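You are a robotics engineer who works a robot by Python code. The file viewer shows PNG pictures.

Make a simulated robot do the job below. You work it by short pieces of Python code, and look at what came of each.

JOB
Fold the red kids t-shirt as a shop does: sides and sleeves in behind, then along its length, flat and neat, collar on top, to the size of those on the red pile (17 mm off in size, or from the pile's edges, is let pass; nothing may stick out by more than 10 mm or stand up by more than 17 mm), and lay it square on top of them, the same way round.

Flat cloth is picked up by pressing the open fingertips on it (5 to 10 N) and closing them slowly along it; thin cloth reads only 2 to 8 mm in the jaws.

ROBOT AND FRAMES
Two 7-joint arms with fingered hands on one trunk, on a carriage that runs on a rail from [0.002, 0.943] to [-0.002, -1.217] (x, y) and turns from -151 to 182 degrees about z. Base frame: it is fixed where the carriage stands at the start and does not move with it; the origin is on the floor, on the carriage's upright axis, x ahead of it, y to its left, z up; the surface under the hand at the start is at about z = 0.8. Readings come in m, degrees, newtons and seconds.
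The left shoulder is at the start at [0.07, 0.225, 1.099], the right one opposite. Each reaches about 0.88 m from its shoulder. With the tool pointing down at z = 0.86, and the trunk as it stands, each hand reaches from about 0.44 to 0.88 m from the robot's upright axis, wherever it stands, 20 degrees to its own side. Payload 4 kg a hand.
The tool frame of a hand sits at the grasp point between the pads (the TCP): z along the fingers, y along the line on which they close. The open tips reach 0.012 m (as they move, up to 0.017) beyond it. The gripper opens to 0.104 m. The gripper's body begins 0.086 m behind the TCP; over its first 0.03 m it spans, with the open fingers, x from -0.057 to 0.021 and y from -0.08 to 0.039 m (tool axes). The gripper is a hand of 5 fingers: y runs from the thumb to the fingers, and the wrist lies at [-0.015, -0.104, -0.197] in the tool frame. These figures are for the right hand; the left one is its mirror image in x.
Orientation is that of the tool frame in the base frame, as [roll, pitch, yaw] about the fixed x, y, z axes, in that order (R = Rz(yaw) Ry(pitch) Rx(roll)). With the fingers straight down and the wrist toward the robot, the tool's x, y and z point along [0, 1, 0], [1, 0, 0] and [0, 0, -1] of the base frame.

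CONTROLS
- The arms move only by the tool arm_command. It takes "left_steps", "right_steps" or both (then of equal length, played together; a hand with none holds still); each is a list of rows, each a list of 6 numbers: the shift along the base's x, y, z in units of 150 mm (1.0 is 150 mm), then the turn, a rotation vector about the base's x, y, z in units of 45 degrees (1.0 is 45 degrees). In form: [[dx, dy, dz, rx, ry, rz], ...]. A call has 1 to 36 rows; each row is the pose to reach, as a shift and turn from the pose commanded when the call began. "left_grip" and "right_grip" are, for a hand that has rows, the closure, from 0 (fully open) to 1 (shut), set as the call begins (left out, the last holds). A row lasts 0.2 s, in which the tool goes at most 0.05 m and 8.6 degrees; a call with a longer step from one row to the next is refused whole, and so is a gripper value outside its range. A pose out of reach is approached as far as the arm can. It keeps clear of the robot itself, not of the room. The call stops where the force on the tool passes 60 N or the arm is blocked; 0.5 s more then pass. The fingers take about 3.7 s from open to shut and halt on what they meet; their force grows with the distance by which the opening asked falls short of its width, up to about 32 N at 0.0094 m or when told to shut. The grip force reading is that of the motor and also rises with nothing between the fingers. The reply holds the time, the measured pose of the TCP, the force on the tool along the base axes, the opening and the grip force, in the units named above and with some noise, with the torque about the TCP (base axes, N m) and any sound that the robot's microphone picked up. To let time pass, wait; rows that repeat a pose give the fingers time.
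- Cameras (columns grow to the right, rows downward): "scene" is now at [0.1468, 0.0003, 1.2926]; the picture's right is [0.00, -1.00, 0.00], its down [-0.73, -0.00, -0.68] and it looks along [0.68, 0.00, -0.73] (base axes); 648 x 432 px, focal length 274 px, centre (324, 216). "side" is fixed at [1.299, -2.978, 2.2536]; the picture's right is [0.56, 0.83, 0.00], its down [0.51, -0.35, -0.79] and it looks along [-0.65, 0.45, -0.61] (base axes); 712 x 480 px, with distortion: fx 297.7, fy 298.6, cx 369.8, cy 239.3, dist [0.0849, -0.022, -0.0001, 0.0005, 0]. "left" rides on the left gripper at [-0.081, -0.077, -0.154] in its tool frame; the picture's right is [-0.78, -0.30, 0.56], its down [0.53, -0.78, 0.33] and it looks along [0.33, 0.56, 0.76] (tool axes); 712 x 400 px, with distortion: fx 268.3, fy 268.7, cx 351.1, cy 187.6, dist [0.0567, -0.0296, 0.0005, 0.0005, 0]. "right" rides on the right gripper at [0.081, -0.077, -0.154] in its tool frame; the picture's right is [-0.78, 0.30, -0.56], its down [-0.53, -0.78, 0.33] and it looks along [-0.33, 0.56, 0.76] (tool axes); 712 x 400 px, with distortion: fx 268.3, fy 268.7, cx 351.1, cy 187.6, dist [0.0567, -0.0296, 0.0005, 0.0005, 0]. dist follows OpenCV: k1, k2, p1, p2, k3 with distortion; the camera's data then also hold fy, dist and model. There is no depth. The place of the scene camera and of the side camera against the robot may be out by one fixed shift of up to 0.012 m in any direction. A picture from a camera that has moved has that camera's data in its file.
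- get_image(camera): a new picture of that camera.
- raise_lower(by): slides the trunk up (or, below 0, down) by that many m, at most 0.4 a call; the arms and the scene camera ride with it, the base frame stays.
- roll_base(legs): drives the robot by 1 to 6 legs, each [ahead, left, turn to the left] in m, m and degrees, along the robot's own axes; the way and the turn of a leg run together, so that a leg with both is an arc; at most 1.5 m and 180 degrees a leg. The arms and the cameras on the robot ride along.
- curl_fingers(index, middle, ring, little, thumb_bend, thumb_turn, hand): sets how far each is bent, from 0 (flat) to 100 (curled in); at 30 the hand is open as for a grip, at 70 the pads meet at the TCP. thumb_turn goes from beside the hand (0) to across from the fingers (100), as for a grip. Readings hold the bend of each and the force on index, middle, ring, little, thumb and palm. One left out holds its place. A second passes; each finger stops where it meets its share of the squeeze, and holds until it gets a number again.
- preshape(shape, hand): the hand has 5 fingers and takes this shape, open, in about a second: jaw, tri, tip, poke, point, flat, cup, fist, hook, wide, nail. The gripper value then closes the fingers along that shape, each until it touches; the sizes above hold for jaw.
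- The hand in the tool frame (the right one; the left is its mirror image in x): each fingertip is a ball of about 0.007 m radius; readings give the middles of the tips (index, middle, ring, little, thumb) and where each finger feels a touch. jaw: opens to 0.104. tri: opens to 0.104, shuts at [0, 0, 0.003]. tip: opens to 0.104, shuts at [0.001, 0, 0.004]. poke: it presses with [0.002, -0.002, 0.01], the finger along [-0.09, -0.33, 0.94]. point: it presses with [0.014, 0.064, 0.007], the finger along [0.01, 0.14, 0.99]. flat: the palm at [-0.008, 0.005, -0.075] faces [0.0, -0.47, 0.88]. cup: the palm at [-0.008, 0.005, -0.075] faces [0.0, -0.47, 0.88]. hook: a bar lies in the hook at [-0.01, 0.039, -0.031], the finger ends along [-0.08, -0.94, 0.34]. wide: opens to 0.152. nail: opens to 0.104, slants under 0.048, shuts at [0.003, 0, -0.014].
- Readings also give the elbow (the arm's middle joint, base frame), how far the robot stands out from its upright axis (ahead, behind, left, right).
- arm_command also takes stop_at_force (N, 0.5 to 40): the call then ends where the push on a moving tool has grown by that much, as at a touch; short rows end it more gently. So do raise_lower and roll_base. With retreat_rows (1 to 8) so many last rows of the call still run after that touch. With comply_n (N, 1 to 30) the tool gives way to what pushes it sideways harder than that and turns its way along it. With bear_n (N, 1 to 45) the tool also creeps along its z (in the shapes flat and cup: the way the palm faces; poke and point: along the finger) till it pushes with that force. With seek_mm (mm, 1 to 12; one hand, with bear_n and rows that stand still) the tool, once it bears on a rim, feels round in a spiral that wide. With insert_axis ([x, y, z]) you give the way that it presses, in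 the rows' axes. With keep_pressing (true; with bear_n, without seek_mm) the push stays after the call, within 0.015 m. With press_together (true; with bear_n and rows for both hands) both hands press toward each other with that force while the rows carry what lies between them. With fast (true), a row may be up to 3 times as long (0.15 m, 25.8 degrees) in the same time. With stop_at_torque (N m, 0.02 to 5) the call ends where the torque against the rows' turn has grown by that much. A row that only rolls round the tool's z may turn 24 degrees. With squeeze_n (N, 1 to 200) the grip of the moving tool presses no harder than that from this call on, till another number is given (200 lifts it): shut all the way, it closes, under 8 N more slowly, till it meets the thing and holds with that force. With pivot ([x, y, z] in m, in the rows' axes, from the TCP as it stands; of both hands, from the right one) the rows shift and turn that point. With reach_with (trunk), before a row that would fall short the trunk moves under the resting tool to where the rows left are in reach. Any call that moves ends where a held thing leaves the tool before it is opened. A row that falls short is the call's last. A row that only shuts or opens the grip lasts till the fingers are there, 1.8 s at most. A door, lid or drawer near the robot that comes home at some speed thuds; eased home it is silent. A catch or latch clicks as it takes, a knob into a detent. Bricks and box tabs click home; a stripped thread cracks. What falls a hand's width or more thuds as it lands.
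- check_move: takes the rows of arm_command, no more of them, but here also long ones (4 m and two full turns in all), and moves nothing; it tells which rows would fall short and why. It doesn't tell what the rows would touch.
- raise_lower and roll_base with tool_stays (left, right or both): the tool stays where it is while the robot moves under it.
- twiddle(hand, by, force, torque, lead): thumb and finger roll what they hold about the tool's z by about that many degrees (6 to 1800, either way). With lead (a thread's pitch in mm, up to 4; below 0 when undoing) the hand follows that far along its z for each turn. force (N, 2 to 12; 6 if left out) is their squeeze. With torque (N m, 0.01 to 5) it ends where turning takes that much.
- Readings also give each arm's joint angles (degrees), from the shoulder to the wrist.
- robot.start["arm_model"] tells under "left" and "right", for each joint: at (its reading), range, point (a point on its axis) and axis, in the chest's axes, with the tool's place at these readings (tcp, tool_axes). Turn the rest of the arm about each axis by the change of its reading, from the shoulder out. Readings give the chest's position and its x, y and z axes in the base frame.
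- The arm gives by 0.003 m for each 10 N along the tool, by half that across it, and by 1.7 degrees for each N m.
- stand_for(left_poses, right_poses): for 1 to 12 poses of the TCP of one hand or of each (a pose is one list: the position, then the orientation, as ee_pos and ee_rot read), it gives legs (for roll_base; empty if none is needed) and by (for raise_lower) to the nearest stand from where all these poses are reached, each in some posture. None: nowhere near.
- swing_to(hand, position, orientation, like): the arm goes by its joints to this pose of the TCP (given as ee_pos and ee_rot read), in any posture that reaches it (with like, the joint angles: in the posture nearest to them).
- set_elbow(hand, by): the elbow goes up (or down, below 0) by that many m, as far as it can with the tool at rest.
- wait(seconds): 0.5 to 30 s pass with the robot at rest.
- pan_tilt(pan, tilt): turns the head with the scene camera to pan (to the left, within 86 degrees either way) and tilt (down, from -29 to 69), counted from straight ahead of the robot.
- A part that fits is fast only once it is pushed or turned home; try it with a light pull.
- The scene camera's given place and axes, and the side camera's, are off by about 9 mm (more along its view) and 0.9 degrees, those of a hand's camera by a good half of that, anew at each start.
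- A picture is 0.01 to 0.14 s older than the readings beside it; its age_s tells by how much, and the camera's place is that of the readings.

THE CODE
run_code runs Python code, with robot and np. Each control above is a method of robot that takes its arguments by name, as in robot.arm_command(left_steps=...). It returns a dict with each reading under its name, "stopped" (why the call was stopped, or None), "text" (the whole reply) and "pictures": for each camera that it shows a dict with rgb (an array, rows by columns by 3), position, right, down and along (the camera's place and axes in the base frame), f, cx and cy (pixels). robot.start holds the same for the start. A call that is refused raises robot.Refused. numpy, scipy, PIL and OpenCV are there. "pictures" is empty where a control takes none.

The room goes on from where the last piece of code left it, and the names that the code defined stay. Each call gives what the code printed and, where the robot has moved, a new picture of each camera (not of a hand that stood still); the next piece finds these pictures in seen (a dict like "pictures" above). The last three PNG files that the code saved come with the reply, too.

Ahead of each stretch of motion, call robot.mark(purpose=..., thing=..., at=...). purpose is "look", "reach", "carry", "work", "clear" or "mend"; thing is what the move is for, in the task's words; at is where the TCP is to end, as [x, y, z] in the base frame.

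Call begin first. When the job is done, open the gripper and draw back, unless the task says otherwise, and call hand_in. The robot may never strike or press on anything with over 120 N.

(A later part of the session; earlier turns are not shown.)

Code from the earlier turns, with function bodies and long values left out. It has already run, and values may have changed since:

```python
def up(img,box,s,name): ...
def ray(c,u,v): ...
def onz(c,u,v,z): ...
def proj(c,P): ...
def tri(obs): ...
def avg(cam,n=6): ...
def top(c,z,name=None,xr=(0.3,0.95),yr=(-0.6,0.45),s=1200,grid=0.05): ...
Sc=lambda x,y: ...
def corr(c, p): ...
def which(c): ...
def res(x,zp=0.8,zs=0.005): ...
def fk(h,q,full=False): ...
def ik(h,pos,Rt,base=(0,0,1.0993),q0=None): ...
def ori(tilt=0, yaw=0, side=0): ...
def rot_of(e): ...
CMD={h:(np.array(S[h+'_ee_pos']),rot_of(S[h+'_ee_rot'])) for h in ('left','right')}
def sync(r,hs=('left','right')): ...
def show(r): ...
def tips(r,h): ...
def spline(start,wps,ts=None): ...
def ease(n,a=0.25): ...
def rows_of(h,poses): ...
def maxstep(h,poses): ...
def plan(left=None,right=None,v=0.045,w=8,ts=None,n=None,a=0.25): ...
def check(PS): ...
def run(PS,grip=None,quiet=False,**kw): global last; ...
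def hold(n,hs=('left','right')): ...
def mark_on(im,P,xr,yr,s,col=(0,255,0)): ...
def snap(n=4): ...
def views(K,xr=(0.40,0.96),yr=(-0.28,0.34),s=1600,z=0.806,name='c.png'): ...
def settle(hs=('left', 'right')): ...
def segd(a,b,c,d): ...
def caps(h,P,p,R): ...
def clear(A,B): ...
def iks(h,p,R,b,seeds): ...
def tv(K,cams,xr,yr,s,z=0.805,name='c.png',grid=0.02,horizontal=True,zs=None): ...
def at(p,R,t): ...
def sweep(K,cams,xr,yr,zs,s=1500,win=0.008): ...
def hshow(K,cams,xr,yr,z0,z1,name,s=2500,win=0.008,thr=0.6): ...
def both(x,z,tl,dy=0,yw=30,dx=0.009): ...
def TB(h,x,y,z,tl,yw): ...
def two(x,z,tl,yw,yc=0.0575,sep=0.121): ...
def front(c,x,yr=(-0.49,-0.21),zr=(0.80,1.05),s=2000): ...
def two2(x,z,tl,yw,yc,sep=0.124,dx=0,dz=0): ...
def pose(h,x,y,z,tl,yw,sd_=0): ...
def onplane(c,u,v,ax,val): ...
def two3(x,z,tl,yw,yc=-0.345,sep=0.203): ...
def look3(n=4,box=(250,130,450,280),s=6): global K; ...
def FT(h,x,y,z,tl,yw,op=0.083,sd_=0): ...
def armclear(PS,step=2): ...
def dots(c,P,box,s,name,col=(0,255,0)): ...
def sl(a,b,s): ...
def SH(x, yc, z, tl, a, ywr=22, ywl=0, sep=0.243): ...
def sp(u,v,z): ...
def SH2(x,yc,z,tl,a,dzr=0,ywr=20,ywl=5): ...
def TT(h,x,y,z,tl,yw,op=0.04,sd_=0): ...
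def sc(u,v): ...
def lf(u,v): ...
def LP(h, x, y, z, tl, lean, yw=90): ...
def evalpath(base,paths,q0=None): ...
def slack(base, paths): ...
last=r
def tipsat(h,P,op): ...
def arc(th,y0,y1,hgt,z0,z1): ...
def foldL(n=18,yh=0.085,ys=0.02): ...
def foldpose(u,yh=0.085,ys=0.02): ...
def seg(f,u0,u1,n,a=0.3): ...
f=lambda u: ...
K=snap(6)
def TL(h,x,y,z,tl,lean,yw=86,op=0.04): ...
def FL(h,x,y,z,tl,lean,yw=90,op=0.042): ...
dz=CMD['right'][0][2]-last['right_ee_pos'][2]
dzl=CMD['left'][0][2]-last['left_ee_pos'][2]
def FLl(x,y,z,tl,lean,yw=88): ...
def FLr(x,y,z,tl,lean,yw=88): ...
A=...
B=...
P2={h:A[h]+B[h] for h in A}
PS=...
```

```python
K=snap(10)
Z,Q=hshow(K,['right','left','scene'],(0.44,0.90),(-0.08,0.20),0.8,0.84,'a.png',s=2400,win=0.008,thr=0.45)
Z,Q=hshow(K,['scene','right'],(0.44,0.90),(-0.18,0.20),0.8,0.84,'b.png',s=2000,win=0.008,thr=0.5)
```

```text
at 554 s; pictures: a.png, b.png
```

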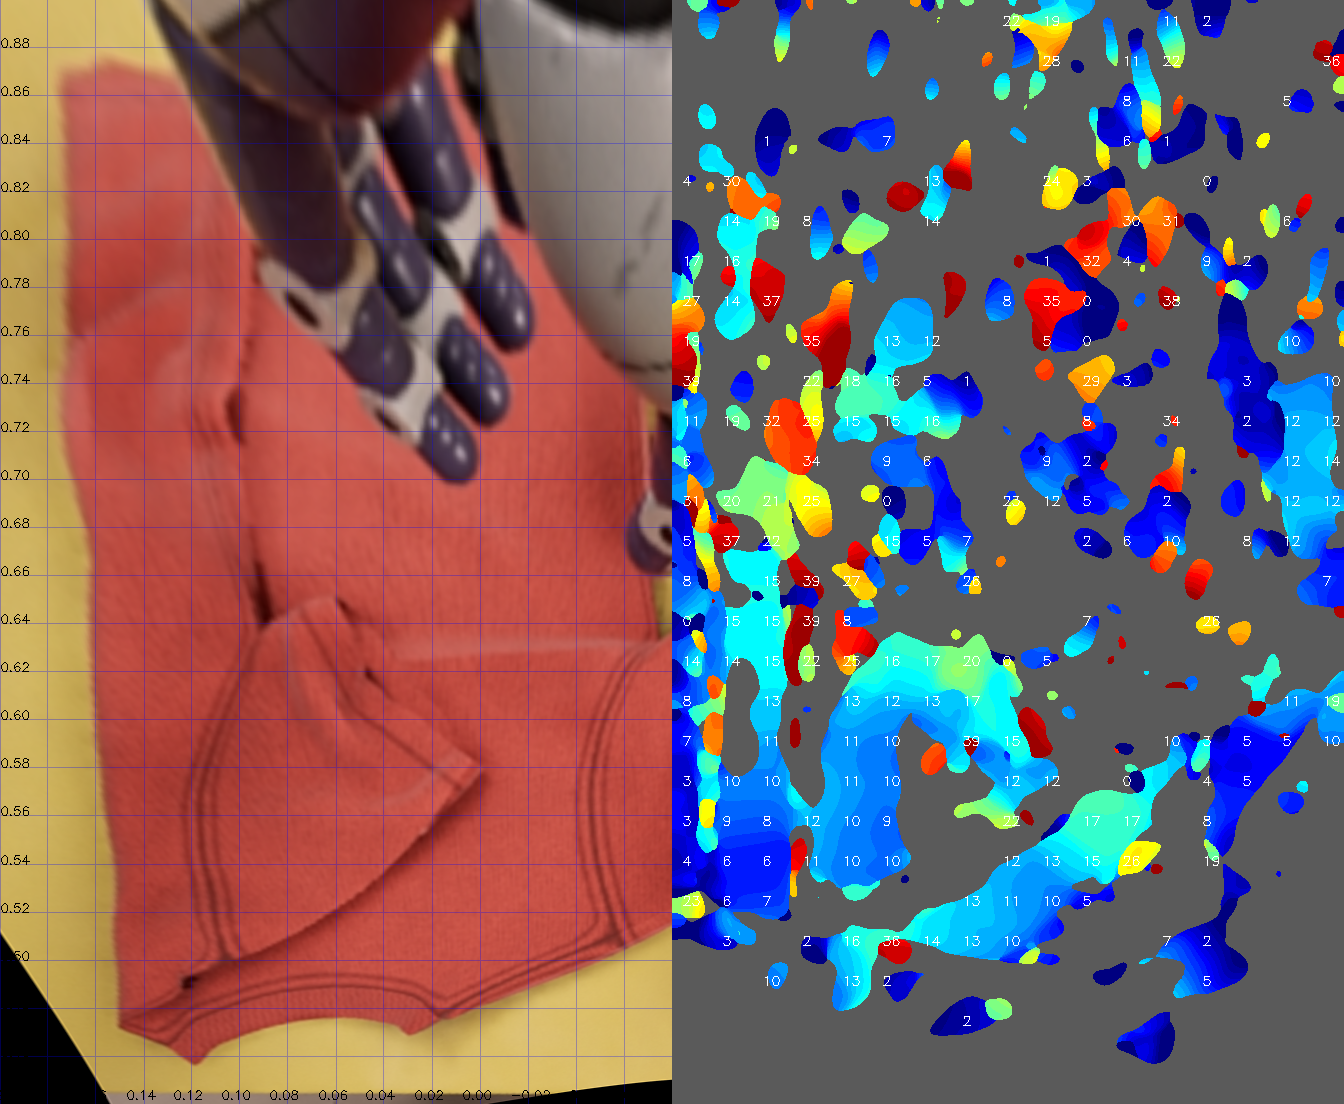

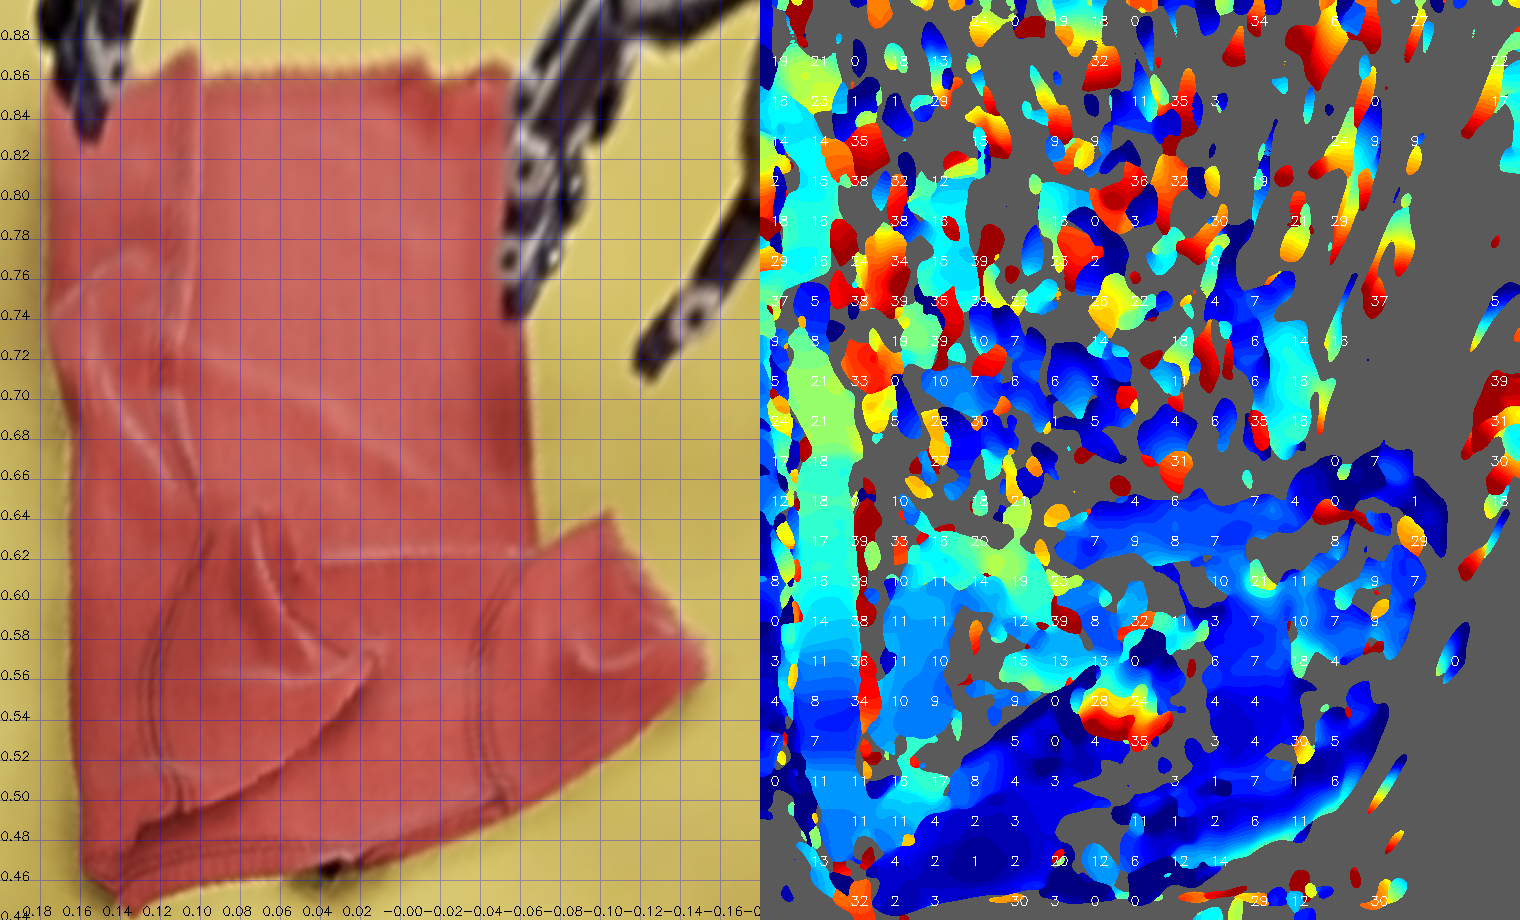

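```python
PS=plan(left=[LP('left',0.555,0.105,0.915,0,0,58)],right=[LP('right',0.66,-0.075,0.91,0,14,50)],v=0.04,w=8)
check(PS);print(armclear(PS))
qq={h:np.array(last[h+'_joint angles'],float) for h in PS}
for s in np.linspace(0,1,7):
    b=(0.248-s*0.34,-30+60*s,1.098);C={};o=[]
    for h in PS:
        p,R=PS[h][-1];qq[h],e,P=ik(h,p,R,b,qq[h]);C[h]=caps(h,P,p,R);o+=[qq[h].round(),round(e,1)]
    print(o,round(clear(C['left'],C['right']),3))
```

```text
6 rows: every row is in reach
left fingertips at the last pose, as now bent (base frame): [[0.564, 0.079, 0.906], [0.579, 0.087, 0.906], [0.593, 0.096, 0.91], [0.608, 0.102, 0.922], [0.54, 0.13, 0.908]]
right fingertips at the last pose, as now bent (base frame): [[0.675, -0.051, 0.903], [0.688, -0.061, 0.908], [0.701, -0.071, 0.915], [0.71, -0.077, 0.93], [0.643, -0.098, 0.905]]
[np.float64(0.145), np.float64(0.116), np.float64(0.11), np.float64(0.112)]
[array([ 71.,  50., -63., 113.,  64., -74.,  32.]), np.float64(0.0), array([ 89.,   2., -84.,  38., 104., -58., -54.]), np.float64(0.0)] 0.112
[array([ 72.,  44., -64., 110.,  67., -72.,  24.]), np.float64(0.0), array([ 90.,  19., -89.,  62.,  96., -53., -34.]), np.float64(0.0)] 0.112
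[array([ 73.,  38., -65., 106.,  71., -71.,  16.]), np.float64(0.0), array([ 92.,  31., -92.,  78.,  88., -51., -17.]), np.float64(0.0)] 0.112
[array([ 73.,  32., -66., 100.,  75., -70.,   6.]), np.float64(0.0), array([ 93.,  41., -93.,  89.,  80., -51.,  -2.]), np.float64(0.0)] 0.112
[array([ 74.,  25., -66.,  92.,  80., -71.,  -6.]), np.float64(0.0), array([ 94.,  50., -94.,  98.,  73., -54.,  10.]), np.float64(0.0)] 0.112
[array([ 76.,  17., -66.,  82.,  84., -72., -18.]), np.float64(0.0), array([ 94.,  58., -94., 105.,  67., -57.,  19.]), np.float64(0.0)] 0.112
[array([ 77.,   6., -66.,  69.,  88., -74., -32.]), np.float64(0.0), array([ 95.,  66., -95., 110.,  63., -61.,  27.]), np.float64(0.0)] 0.112
at 554 s; pictures: scene, side
```

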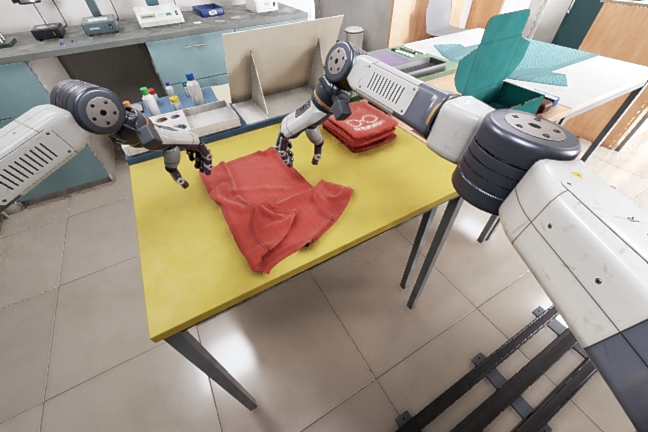

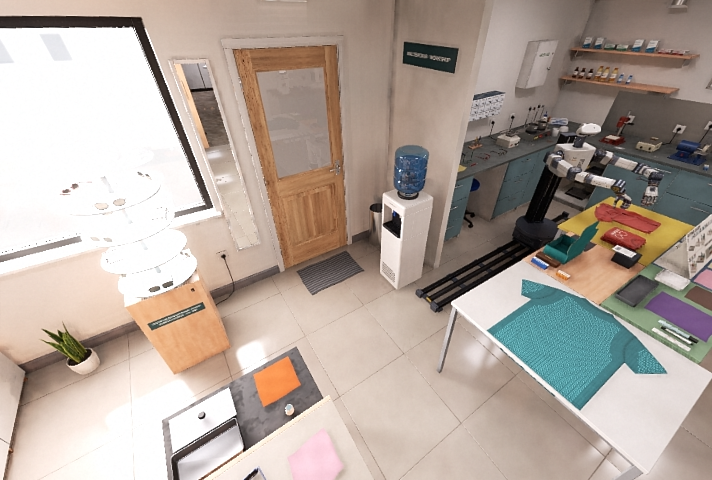

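```python
robot.mark(purpose='reach',thing='right sleeve and right hem corner of the red t-shirt',at=[0.57,-0.125,0.815])
r=run(PS)
r=robot.roll_base(legs=[[0,-0.356,60]],tool_stays='both');last=r;sync(r);show(r)
look3(6,(270,120,510,290),6)
tv(K,['scene','right','left'],(0.42,0.92),(-0.18,0.22),1330,z=0.810,name='c.png')
up(K['scene']['rgb'],(280,130,480,290),7,'r.png')
```

```text
t 555.7 stopped None base [0.0003, 0.2483, -30.0] chest z 1.0973
left [0.5542, 0.106, 0.9106] [-179.5, 0.3, 31.6] F [0.0, -0.4, -0.2] w 0.0411 gf 0.1 ff [0.0, 0.0, 0.1, 0.0, 0.1, 0.1] q [73, 50, -67, 113, 65, -72, 32]
right [0.6609, -0.0748, 0.9081] [180.0, 13.8, 139.9] F [0.4, -1.1, 0.2] w 0.0426 gf 0.0 ff [0.0, 0.1, 0.0, 0.1, 0.0, 0.0] q [90, 2, -87, 37, 108, -57, -56]
  > left joints allow a turn about the tool's z of: [190.0, -160.0]
  > right joints allow a turn about the tool's z of: [130.0, -10.0]
t 564.8 stopped None base [0.0009, -0.0902, 29.9] chest z 1.0976
left [0.5541, 0.1056, 0.9103] [-179.5, 0.5, 32.2] F [0.1, -0.1, -0.3] w 0.0411 gf 0.0 ff [0.0, 0.0, 0.1, 0.0, 0.0, 0.1] q [79, 7, -69, 68, 91, -72, -32]
right [0.6612, -0.0751, 0.9078] [-179.9, 13.9, 140.0] F [1.3, -0.2, 0.1] w 0.0426 gf 0.1 ff [0.1, 0.0, 0.1, 0.1, 0.0, 0.0] q [104, 66, -106, 110, 65, -57, 29]
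at 565 s; pictures: scene, right, left, side, l.png, c.png, r.png
```

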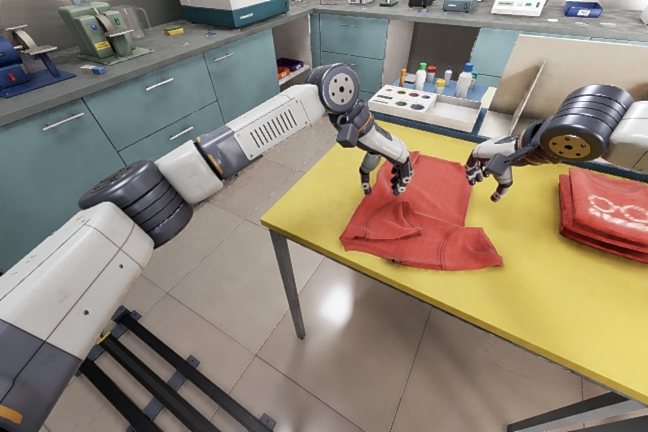

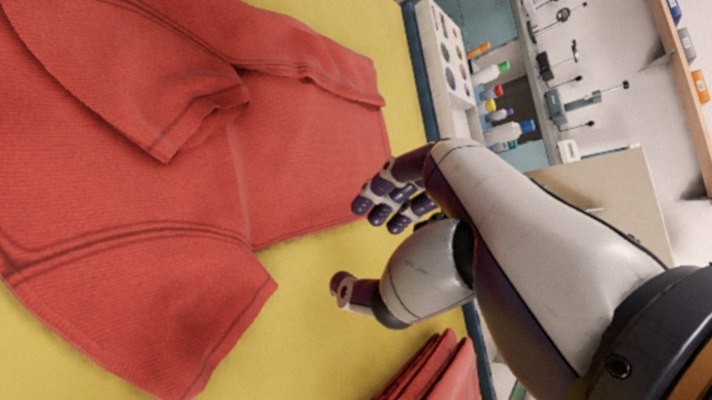

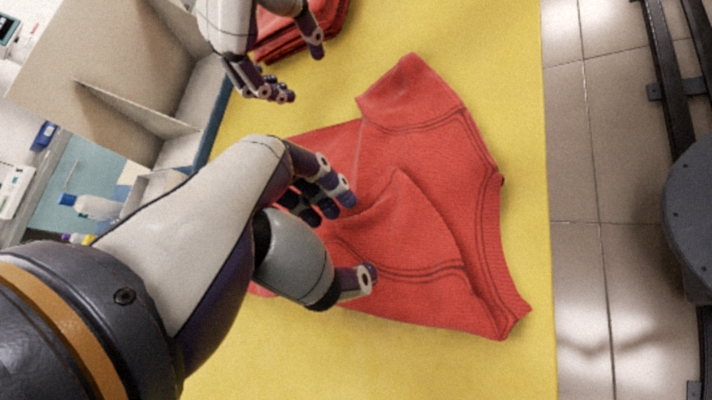

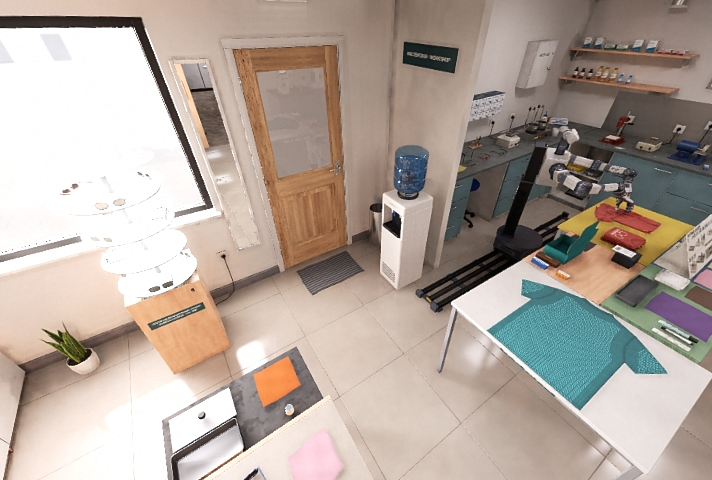

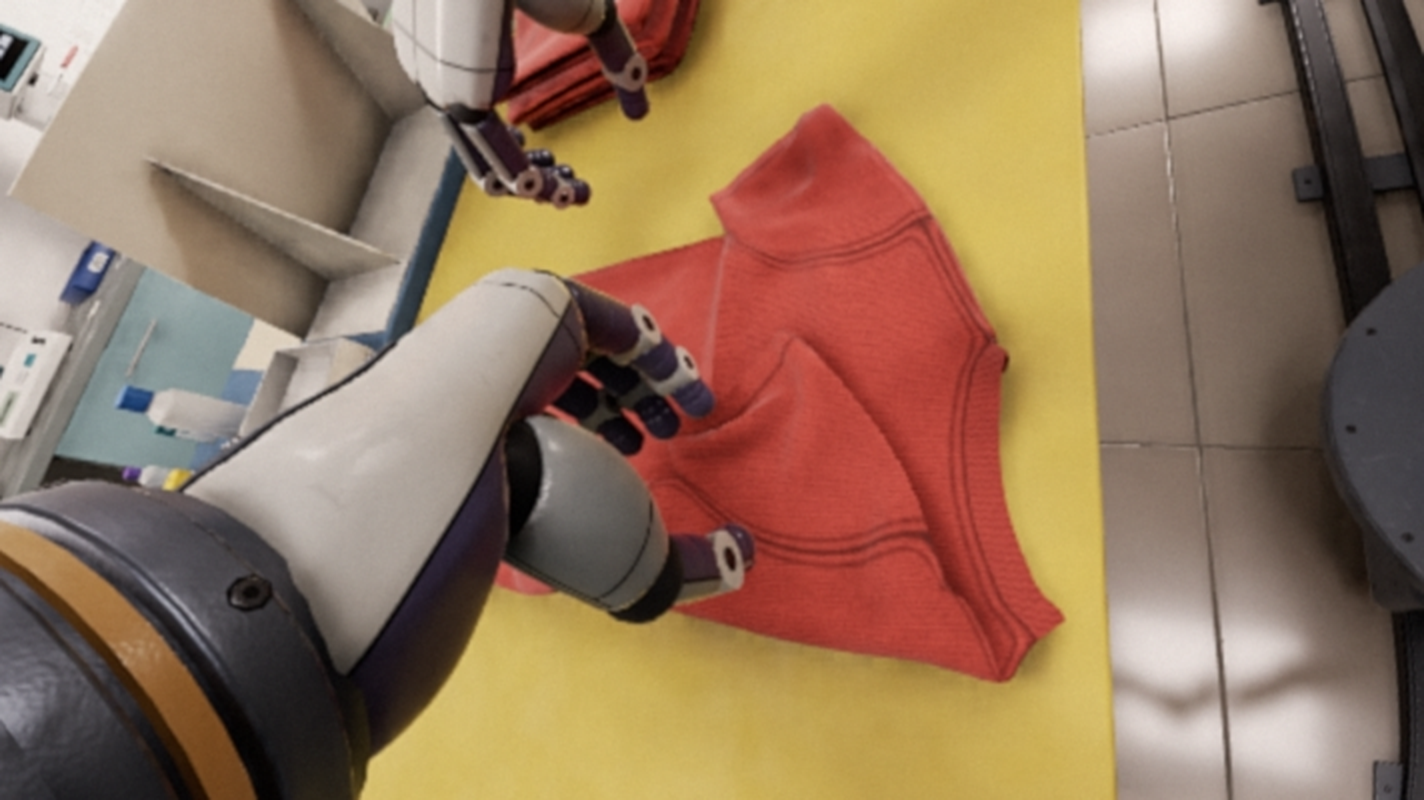

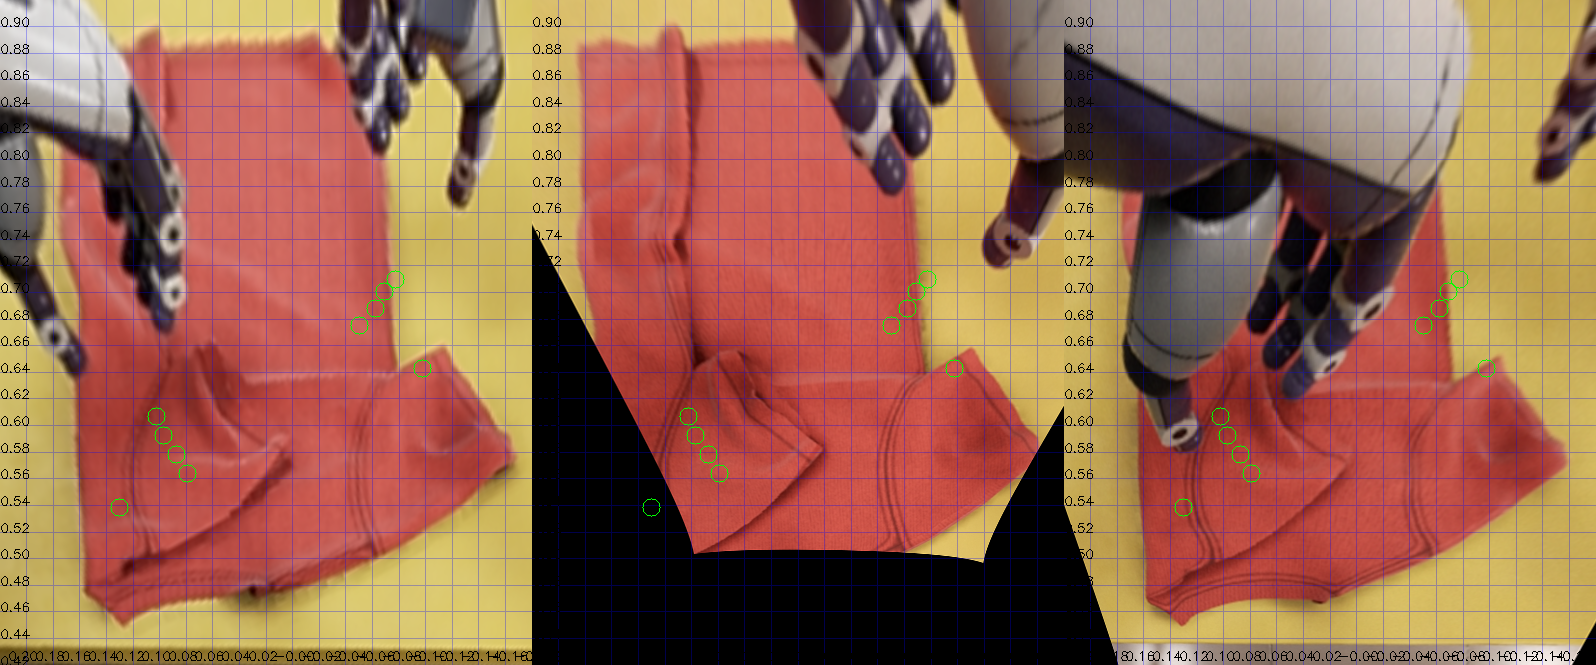

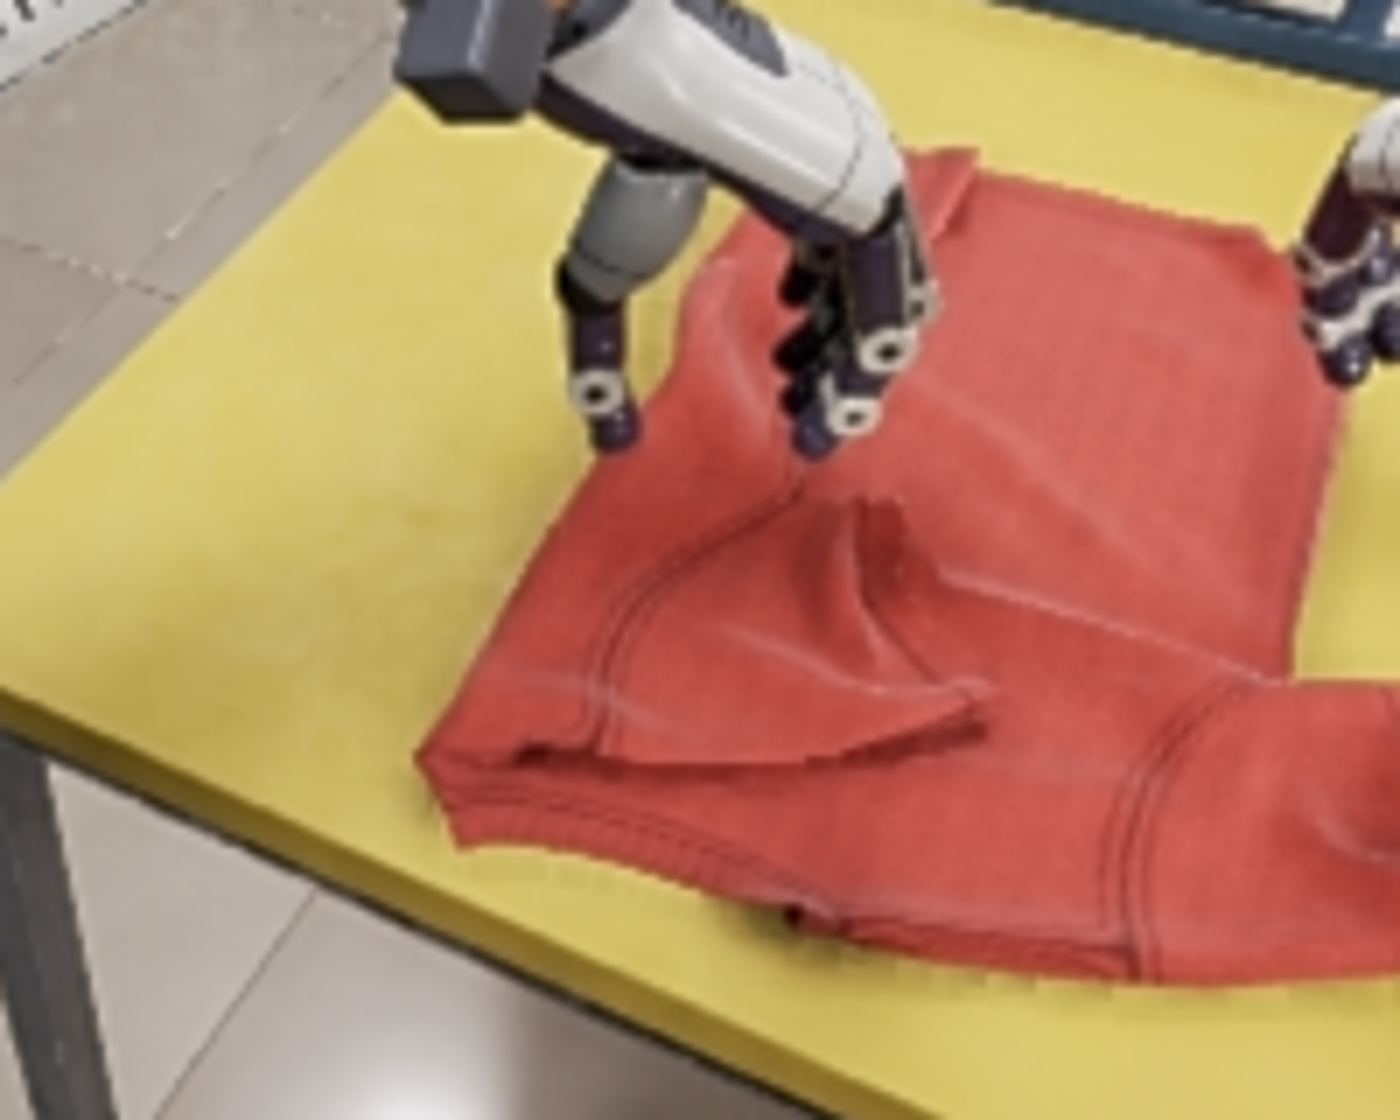

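```python
K=snap(10)
up(K['scene']['rgb'],(380,215,520,285),10,'a.png')
up(K['right']['rgb'],(0,200,320,400),4,'b.png')
Z,Q=hshow(K,['left','scene'],(0.44,0.68),(-0.18,0.06),0.8,0.835,'c.png',s=3000,win=0.006,thr=0.6)
```

```text
at 565 s; pictures: a.png, b.png, c.png
```

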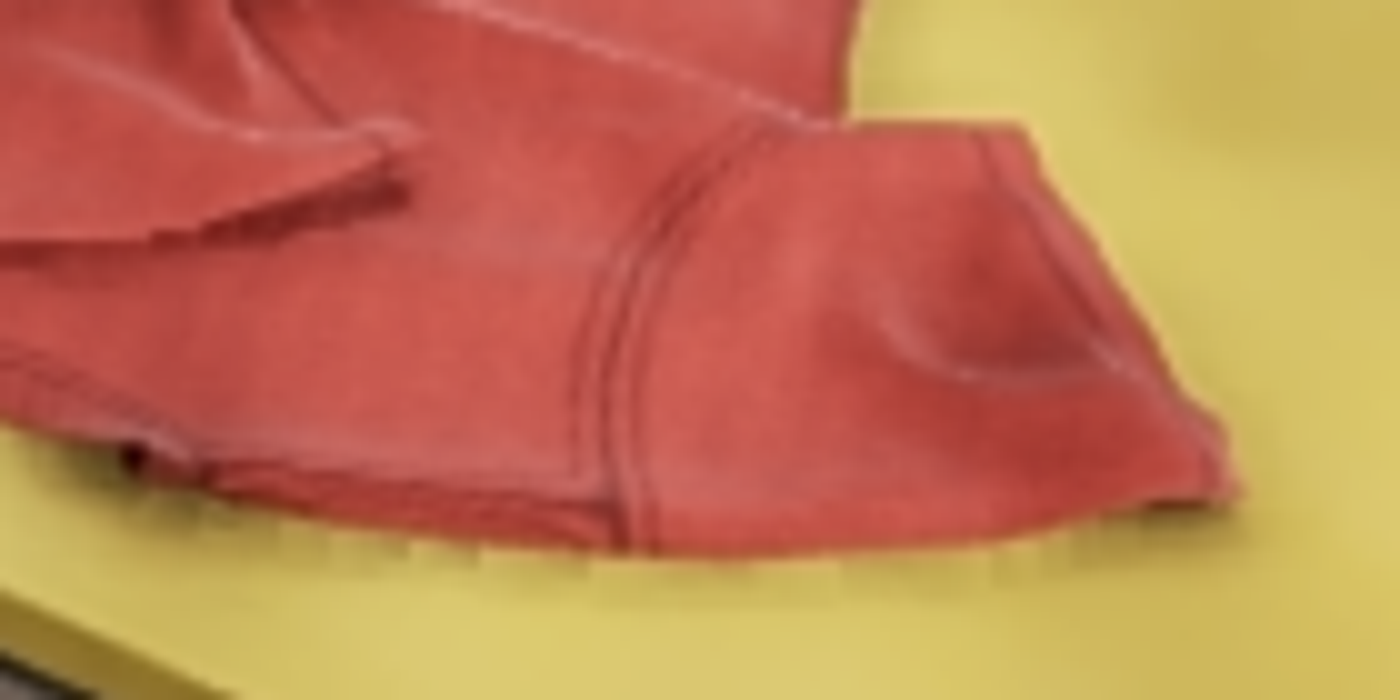

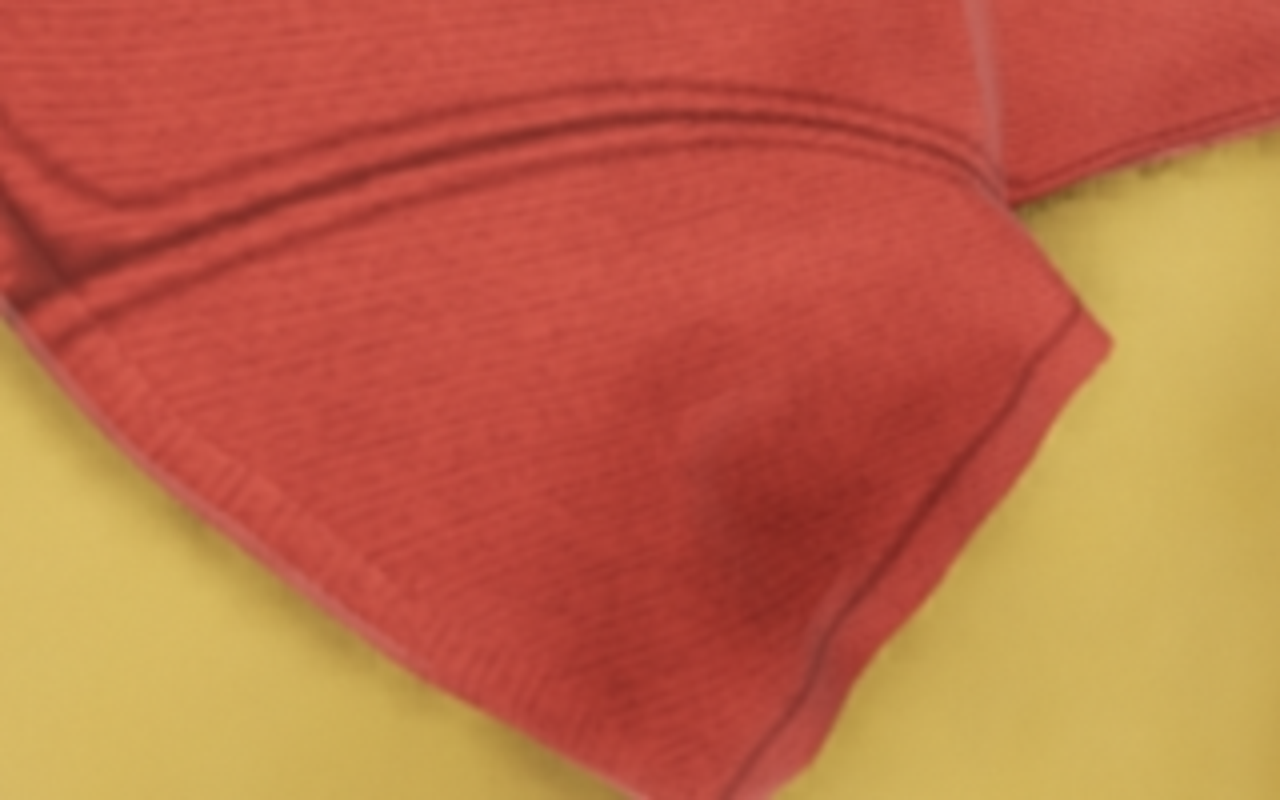

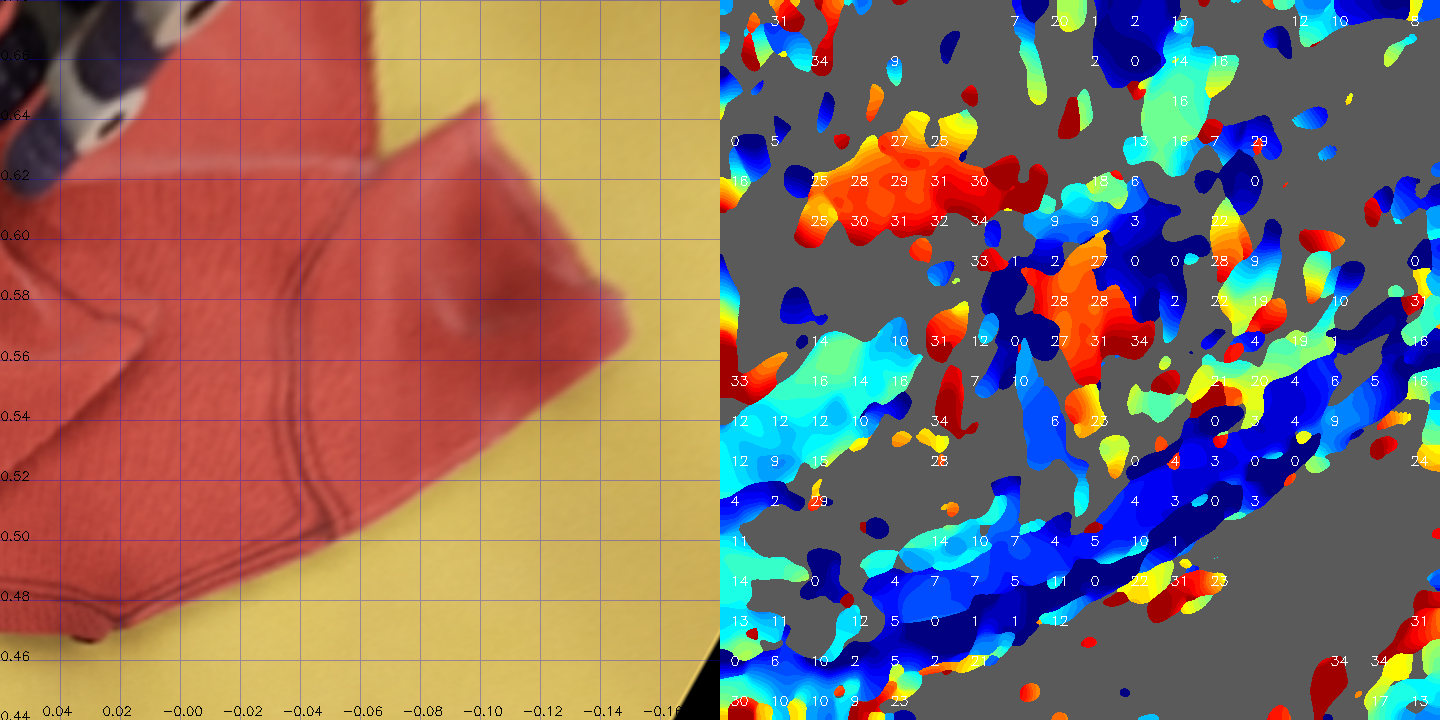

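```python
S_=lambda u,v:(K['scene'],380+u/10-.45,215+v/10-.45)
R_=lambda u,v:(K['right'],u/4-.375,200+v/4-.375)
L_=lambda u,v:(K['left'],u/2-.25,v/2-.25)
print(tri([S_(1020,123),R_(1112,345),L_(711,198)]))
print(tri([S_(1222,420),R_(812,765)]))
print(tri([S_(1185,398),R_(858,680)]))
print(tri([S_(1243,495),L_(828,103)]))
print(tri([S_(848,122),R_(1010,205),L_(724,238)]))
up(K['left']['rgb'],(340,35,520,200),6,'a.png')
tv(K,['scene','right','left'],(0.52,0.68),(-0.18,-0.06),4200,z=0.815,name='c.png')
```

```text
(array([ 0.65856062, -0.11222997,  0.80676459]), [array([-1.3,  1.2]), array([-1.4,  1.4]), array([-3.1, -1.2])])
(array([ 0.59091791, -0.16087932,  0.81192363]), [array([-0.7,  0. ]), array([0.7, 1.6])])
(array([ 0.60297666, -0.15606967,  0.80181663]), [array([-0.9, -0. ]), array([0.9, 2.1])])
(array([ 0.57487566, -0.16744905,  0.80505852]), [array([-1.7,  1.4]), array([-2.5, -1.9])])
(array([ 0.64088355, -0.07691591,  0.80539288]), [array([-2.1,  1.1]), array([0.1, 1.7]), array([-2.6, -1.8])])
at 565 s; pictures: a.png, c.png
```

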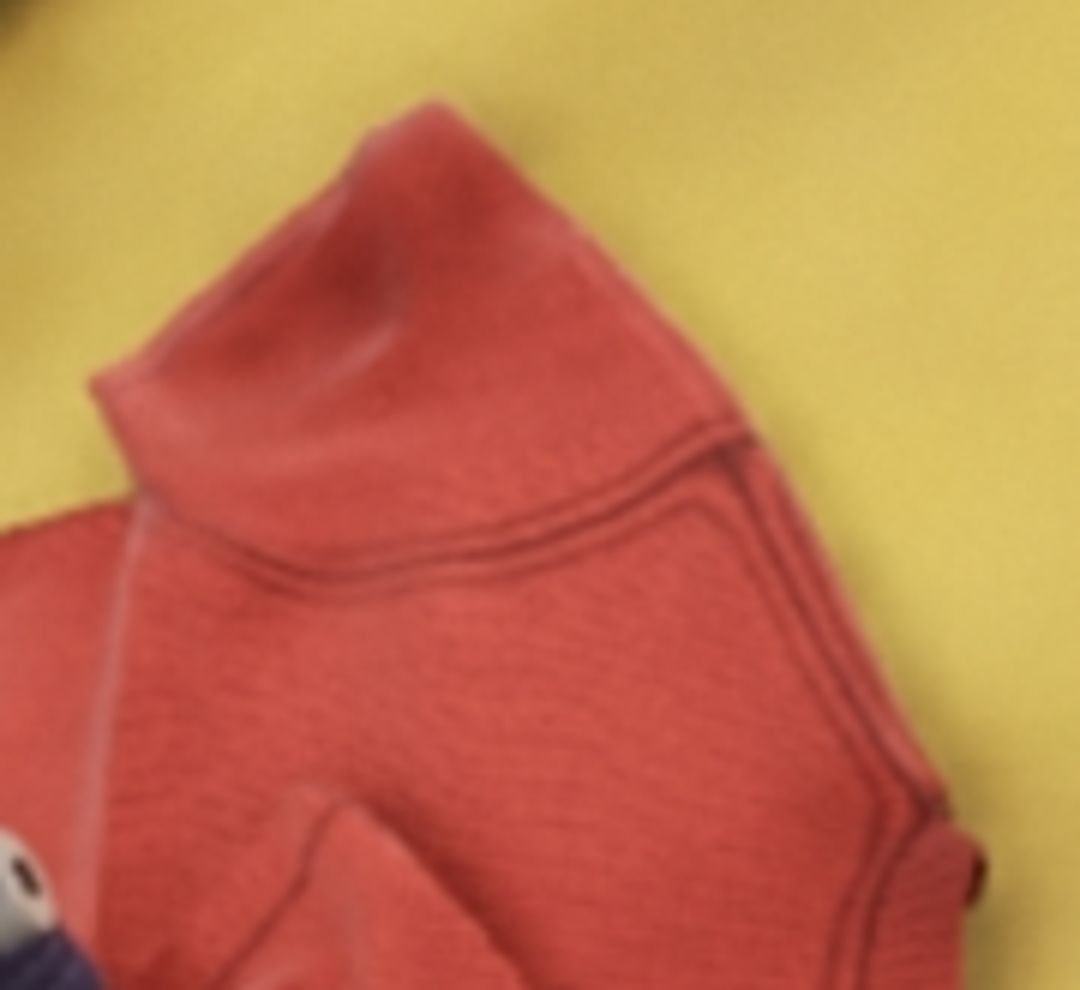

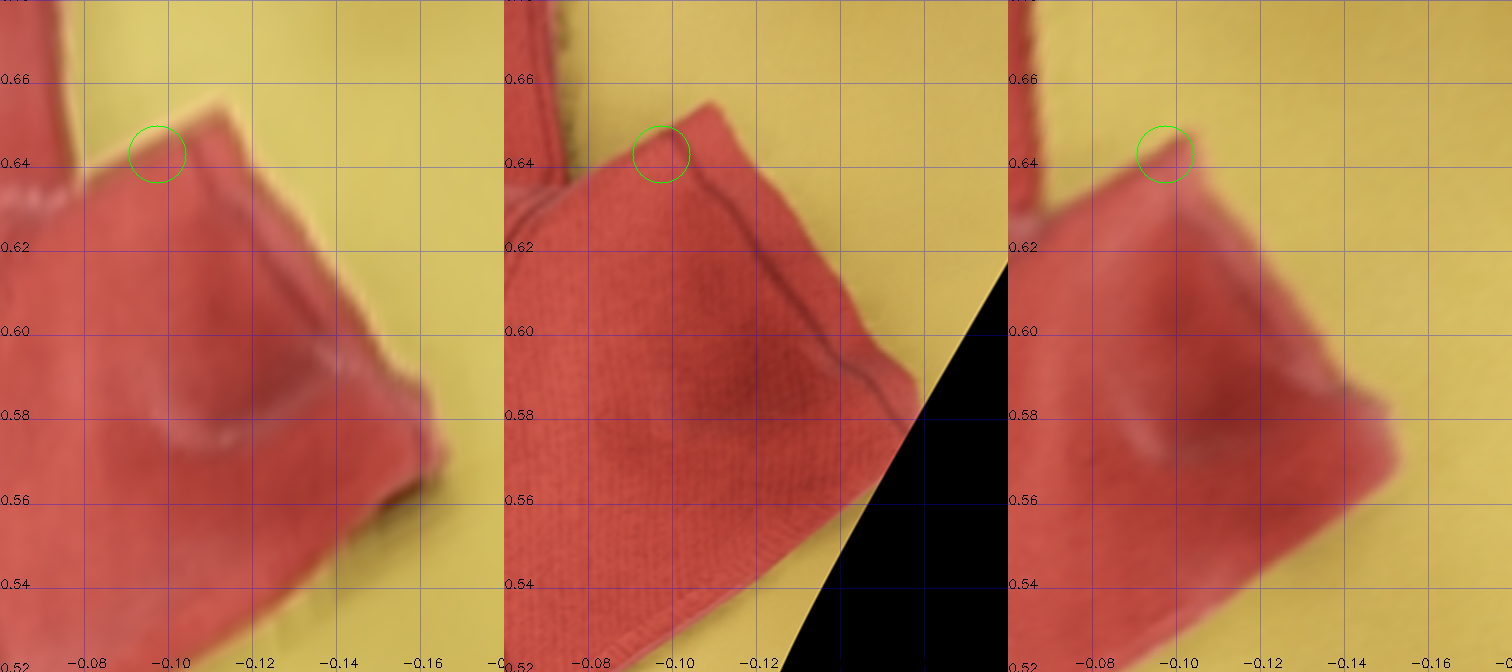

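```python
W=[FL('left',0.580,-0.06,0.895,-4,0,60,0.041),FL('left',0.595,-0.165,0.845,-18,1,64,0.041),FL('left',0.596,-0.175,0.8125,-24,2,65,0.041)]
PS=plan(left=W,right=[LP('right',0.74,-0.078,0.90,2,15,62),LP('right',0.79,-0.082,0.885,4,16,74),LP('right',0.805,-0.085,0.875,6,17,80)],v=0.035,w=7,ts=[0,0.42,0.8,1])
check(PS);print(armclear(PS,1))
print(tipsat('left',PS['left'][-1],0.041).round(4))
```

```text
13 rows: left hand would fall short: row 8, 9, 10, 11, 12, 13 (row 8: the arm would meet the robot's body; short by 0.025 m and 3.0 degrees; no clear posture reaches the last pose from here; with reach_with the robot looks for a place from which the rows are in reach)
left fingertips at the last pose, as now bent (base frame): [[0.589, -0.179, 0.812], [0.604, -0.171, 0.813], [0.62, -0.166, 0.817], [0.636, -0.167, 0.827], [0.571, -0.13, 0.836]]
right fingertips at the last pose, as now bent (base frame): [[0.805, -0.056, 0.872], [0.82, -0.059, 0.878], [0.836, -0.061, 0.886], [0.846, -0.063, 0.902], [0.802, -0.114, 0.869]]
[np.float64(0.108), np.float64(0.092), np.float64(0.068), np.float64(0.043), np.float64(0.023), np.float64(0.009), np.float64(-0.002), np.float64(-0.008), np.float64(-0.012), np.float64(-0.006), np.float64(0.001), np.float64(0.006), np.float64(0.008), np.float64(0.008)]
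[[ 0.5885 -0.179   0.812 ]
 [ 0.6039 -0.1718  0.8126]
 [ 0.6199 -0.1662  0.8168]
 [ 0.5713 -0.13    0.8363]]
at 565 s; pictures: scene, side
```

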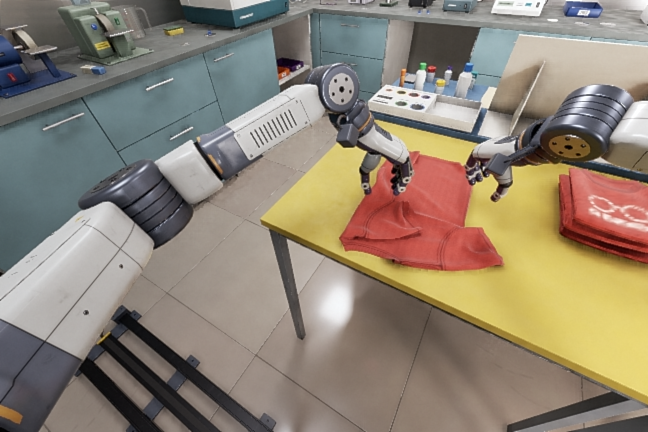

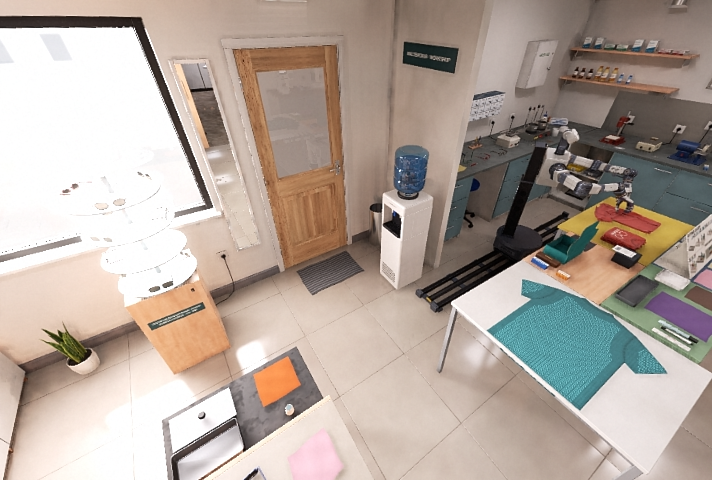

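```python
q0={'left':np.array([82,-12,-85,58,95,-60,-30.]),'right':np.array([72,42,-62,50,90,-55,-60.])}
out=[]
for hd in (24,27,30,33):
  for by in (-0.13,-0.15,-0.17,-0.19):
    for tl in (-22,-12):
        paths={'left':[FL('left',0.596,-0.175,0.8125,tl,0,60,0.041),LP('left',0.578,-0.03,0.925,4,8,78),LP('left',0.578,0.115,0.84,15,14,86)],
               'right':[LP('right',0.835,-0.085,0.87,10,17,84),LP('right',0.835,-0.03,0.825,18,20,86),LP('right',0.84,0.045,0.83,-12,27,84)]}
        e,c,Q=evalpath((by,hd,1.095),paths,q0)
        out.append((round(e,1),round(c,3),hd,by,tl,Q[0][0][1],Q[-1][0][3],Q[-1][1][3],Q[1][1][3]))
for o in sorted(out,key=lambda o:(o[0],o[5]))[:18]: print([float(v) for v in o])
```

```text
[6.9, 0.063, 24.0, -0.13, -12.0, -20.0, 57.0, 7.0, 26.0]
[7.5, 0.063, 27.0, -0.15, -12.0, -20.0, 49.0, 7.0, 32.0]
[11.3, 0.063, 30.0, -0.19, -12.0, -20.0, 35.0, 7.0, 33.0]
[12.8, 0.063, 27.0, -0.17, -12.0, -19.0, 46.0, 7.0, 28.0]
[14.3, 0.063, 30.0, -0.17, -12.0, -20.0, 39.0, 7.0, 36.0]
[14.8, 0.063, 24.0, -0.15, -12.0, -17.0, 55.0, 7.0, 22.0]
[17.5, 0.063, 27.0, -0.13, -12.0, -20.0, 52.0, 19.0, 35.0]
[20.9, 0.044, 24.0, -0.15, -22.0, -20.0, 55.0, 7.0, 22.0]
[21.4, 0.044, 27.0, -0.19, -22.0, -20.0, 42.0, 7.0, 23.0]
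[21.4, 0.063, 27.0, -0.19, -12.0, -16.0, 42.0, 7.0, 23.0]
[21.7, 0.063, 33.0, -0.19, -12.0, -20.0, 24.0, 7.0, 40.0]
[23.0, 0.044, 24.0, -0.17, -22.0, -20.0, 52.0, 7.0, 13.0]
[23.0, 0.063, 24.0, -0.17, -12.0, -14.0, 52.0, 7.0, 13.0]
[23.9, 0.063, 30.0, -0.15, -12.0, -20.0, 43.0, 23.0, 39.0]
[27.1, 0.044, 27.0, -0.17, -22.0, -20.0, 46.0, 7.0, 28.0]
[30.7, 0.063, 33.0, -0.17, -12.0, -20.0, 30.0, 25.0, 43.0]
[31.2, 0.044, 24.0, -0.13, -22.0, -20.0, 57.0, 7.0, 26.0]
[31.7, 0.044, 24.0, -0.19, -22.0, -20.0, 49.0, 7.0, 7.0]
at 565 s; pictures: none, as the robot has not moved
```

```python
out=[]
for hd in (24,27,30):
  for by in (-0.14,-0.155,-0.17,-0.185):
    for tl in (-18,-12):
        paths={'left':[FL('left',0.596,-0.175,0.8125,tl,0,56,0.036),LP('left',0.578,-0.03,0.925,4,8,78),LP('left',0.578,0.115,0.84,15,14,86)],
               'right':[LP('right',0.83,-0.085,0.87,10,17,84),LP('right',0.822,-0.03,0.825,18,22,84),LP('right',0.824,0.045,0.83,-6,29,80)]}
        e,c,Q=evalpath((by,hd,1.095),paths,q0)
        out.append((round(e,1),round(c,3),hd,by,tl,Q[0][0][1],Q[-1][0][3],Q[-1][1][3],Q[1][1][3]))
for o in sorted(out,key=lambda o:(o[0],-o[5]))[:14]: print([float(v) for v in o])
```

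```text
[0.0, 0.059, 24.0, -0.17, -12.0, -14.0, 52.0, 16.0, 37.0]
[0.0, 0.059, 24.0, -0.155, -12.0, -16.0, 54.0, 26.0, 39.0]
[0.0, 0.059, 27.0, -0.185, -12.0, -17.0, 43.0, 23.0, 41.0]
[0.0, 0.059, 24.0, -0.14, -12.0, -19.0, 56.0, 32.0, 41.0]
[0.0, 0.059, 27.0, -0.17, -12.0, -19.0, 46.0, 31.0, 43.0]
[0.0, 0.047, 24.0, -0.17, -18.0, -20.0, 52.0, 16.0, 37.0]
[4.6, 0.059, 27.0, -0.155, -12.0, -20.0, 48.0, 36.0, 45.0]
[4.8, 0.059, 24.0, -0.185, -12.0, -12.0, 49.0, 7.0, 34.0]
[4.8, 0.047, 24.0, -0.185, -18.0, -17.0, 49.0, 7.0, 34.0]
[6.4, 0.047, 24.0, -0.155, -18.0, -20.0, 54.0, 26.0, 39.0]
[6.7, 0.059, 30.0, -0.185, -12.0, -20.0, 36.0, 34.0, 47.0]
[8.2, 0.047, 27.0, -0.185, -18.0, -20.0, 43.0, 23.0, 41.0]
[12.0, 0.059, 27.0, -0.14, -12.0, -20.0, 50.0, 40.0, 47.0]
[13.6, 0.059, 30.0, -0.17, -12.0, -20.0, 39.0, 39.0, 49.0]
at 565 s; pictures: none, as the robot has not moved
```

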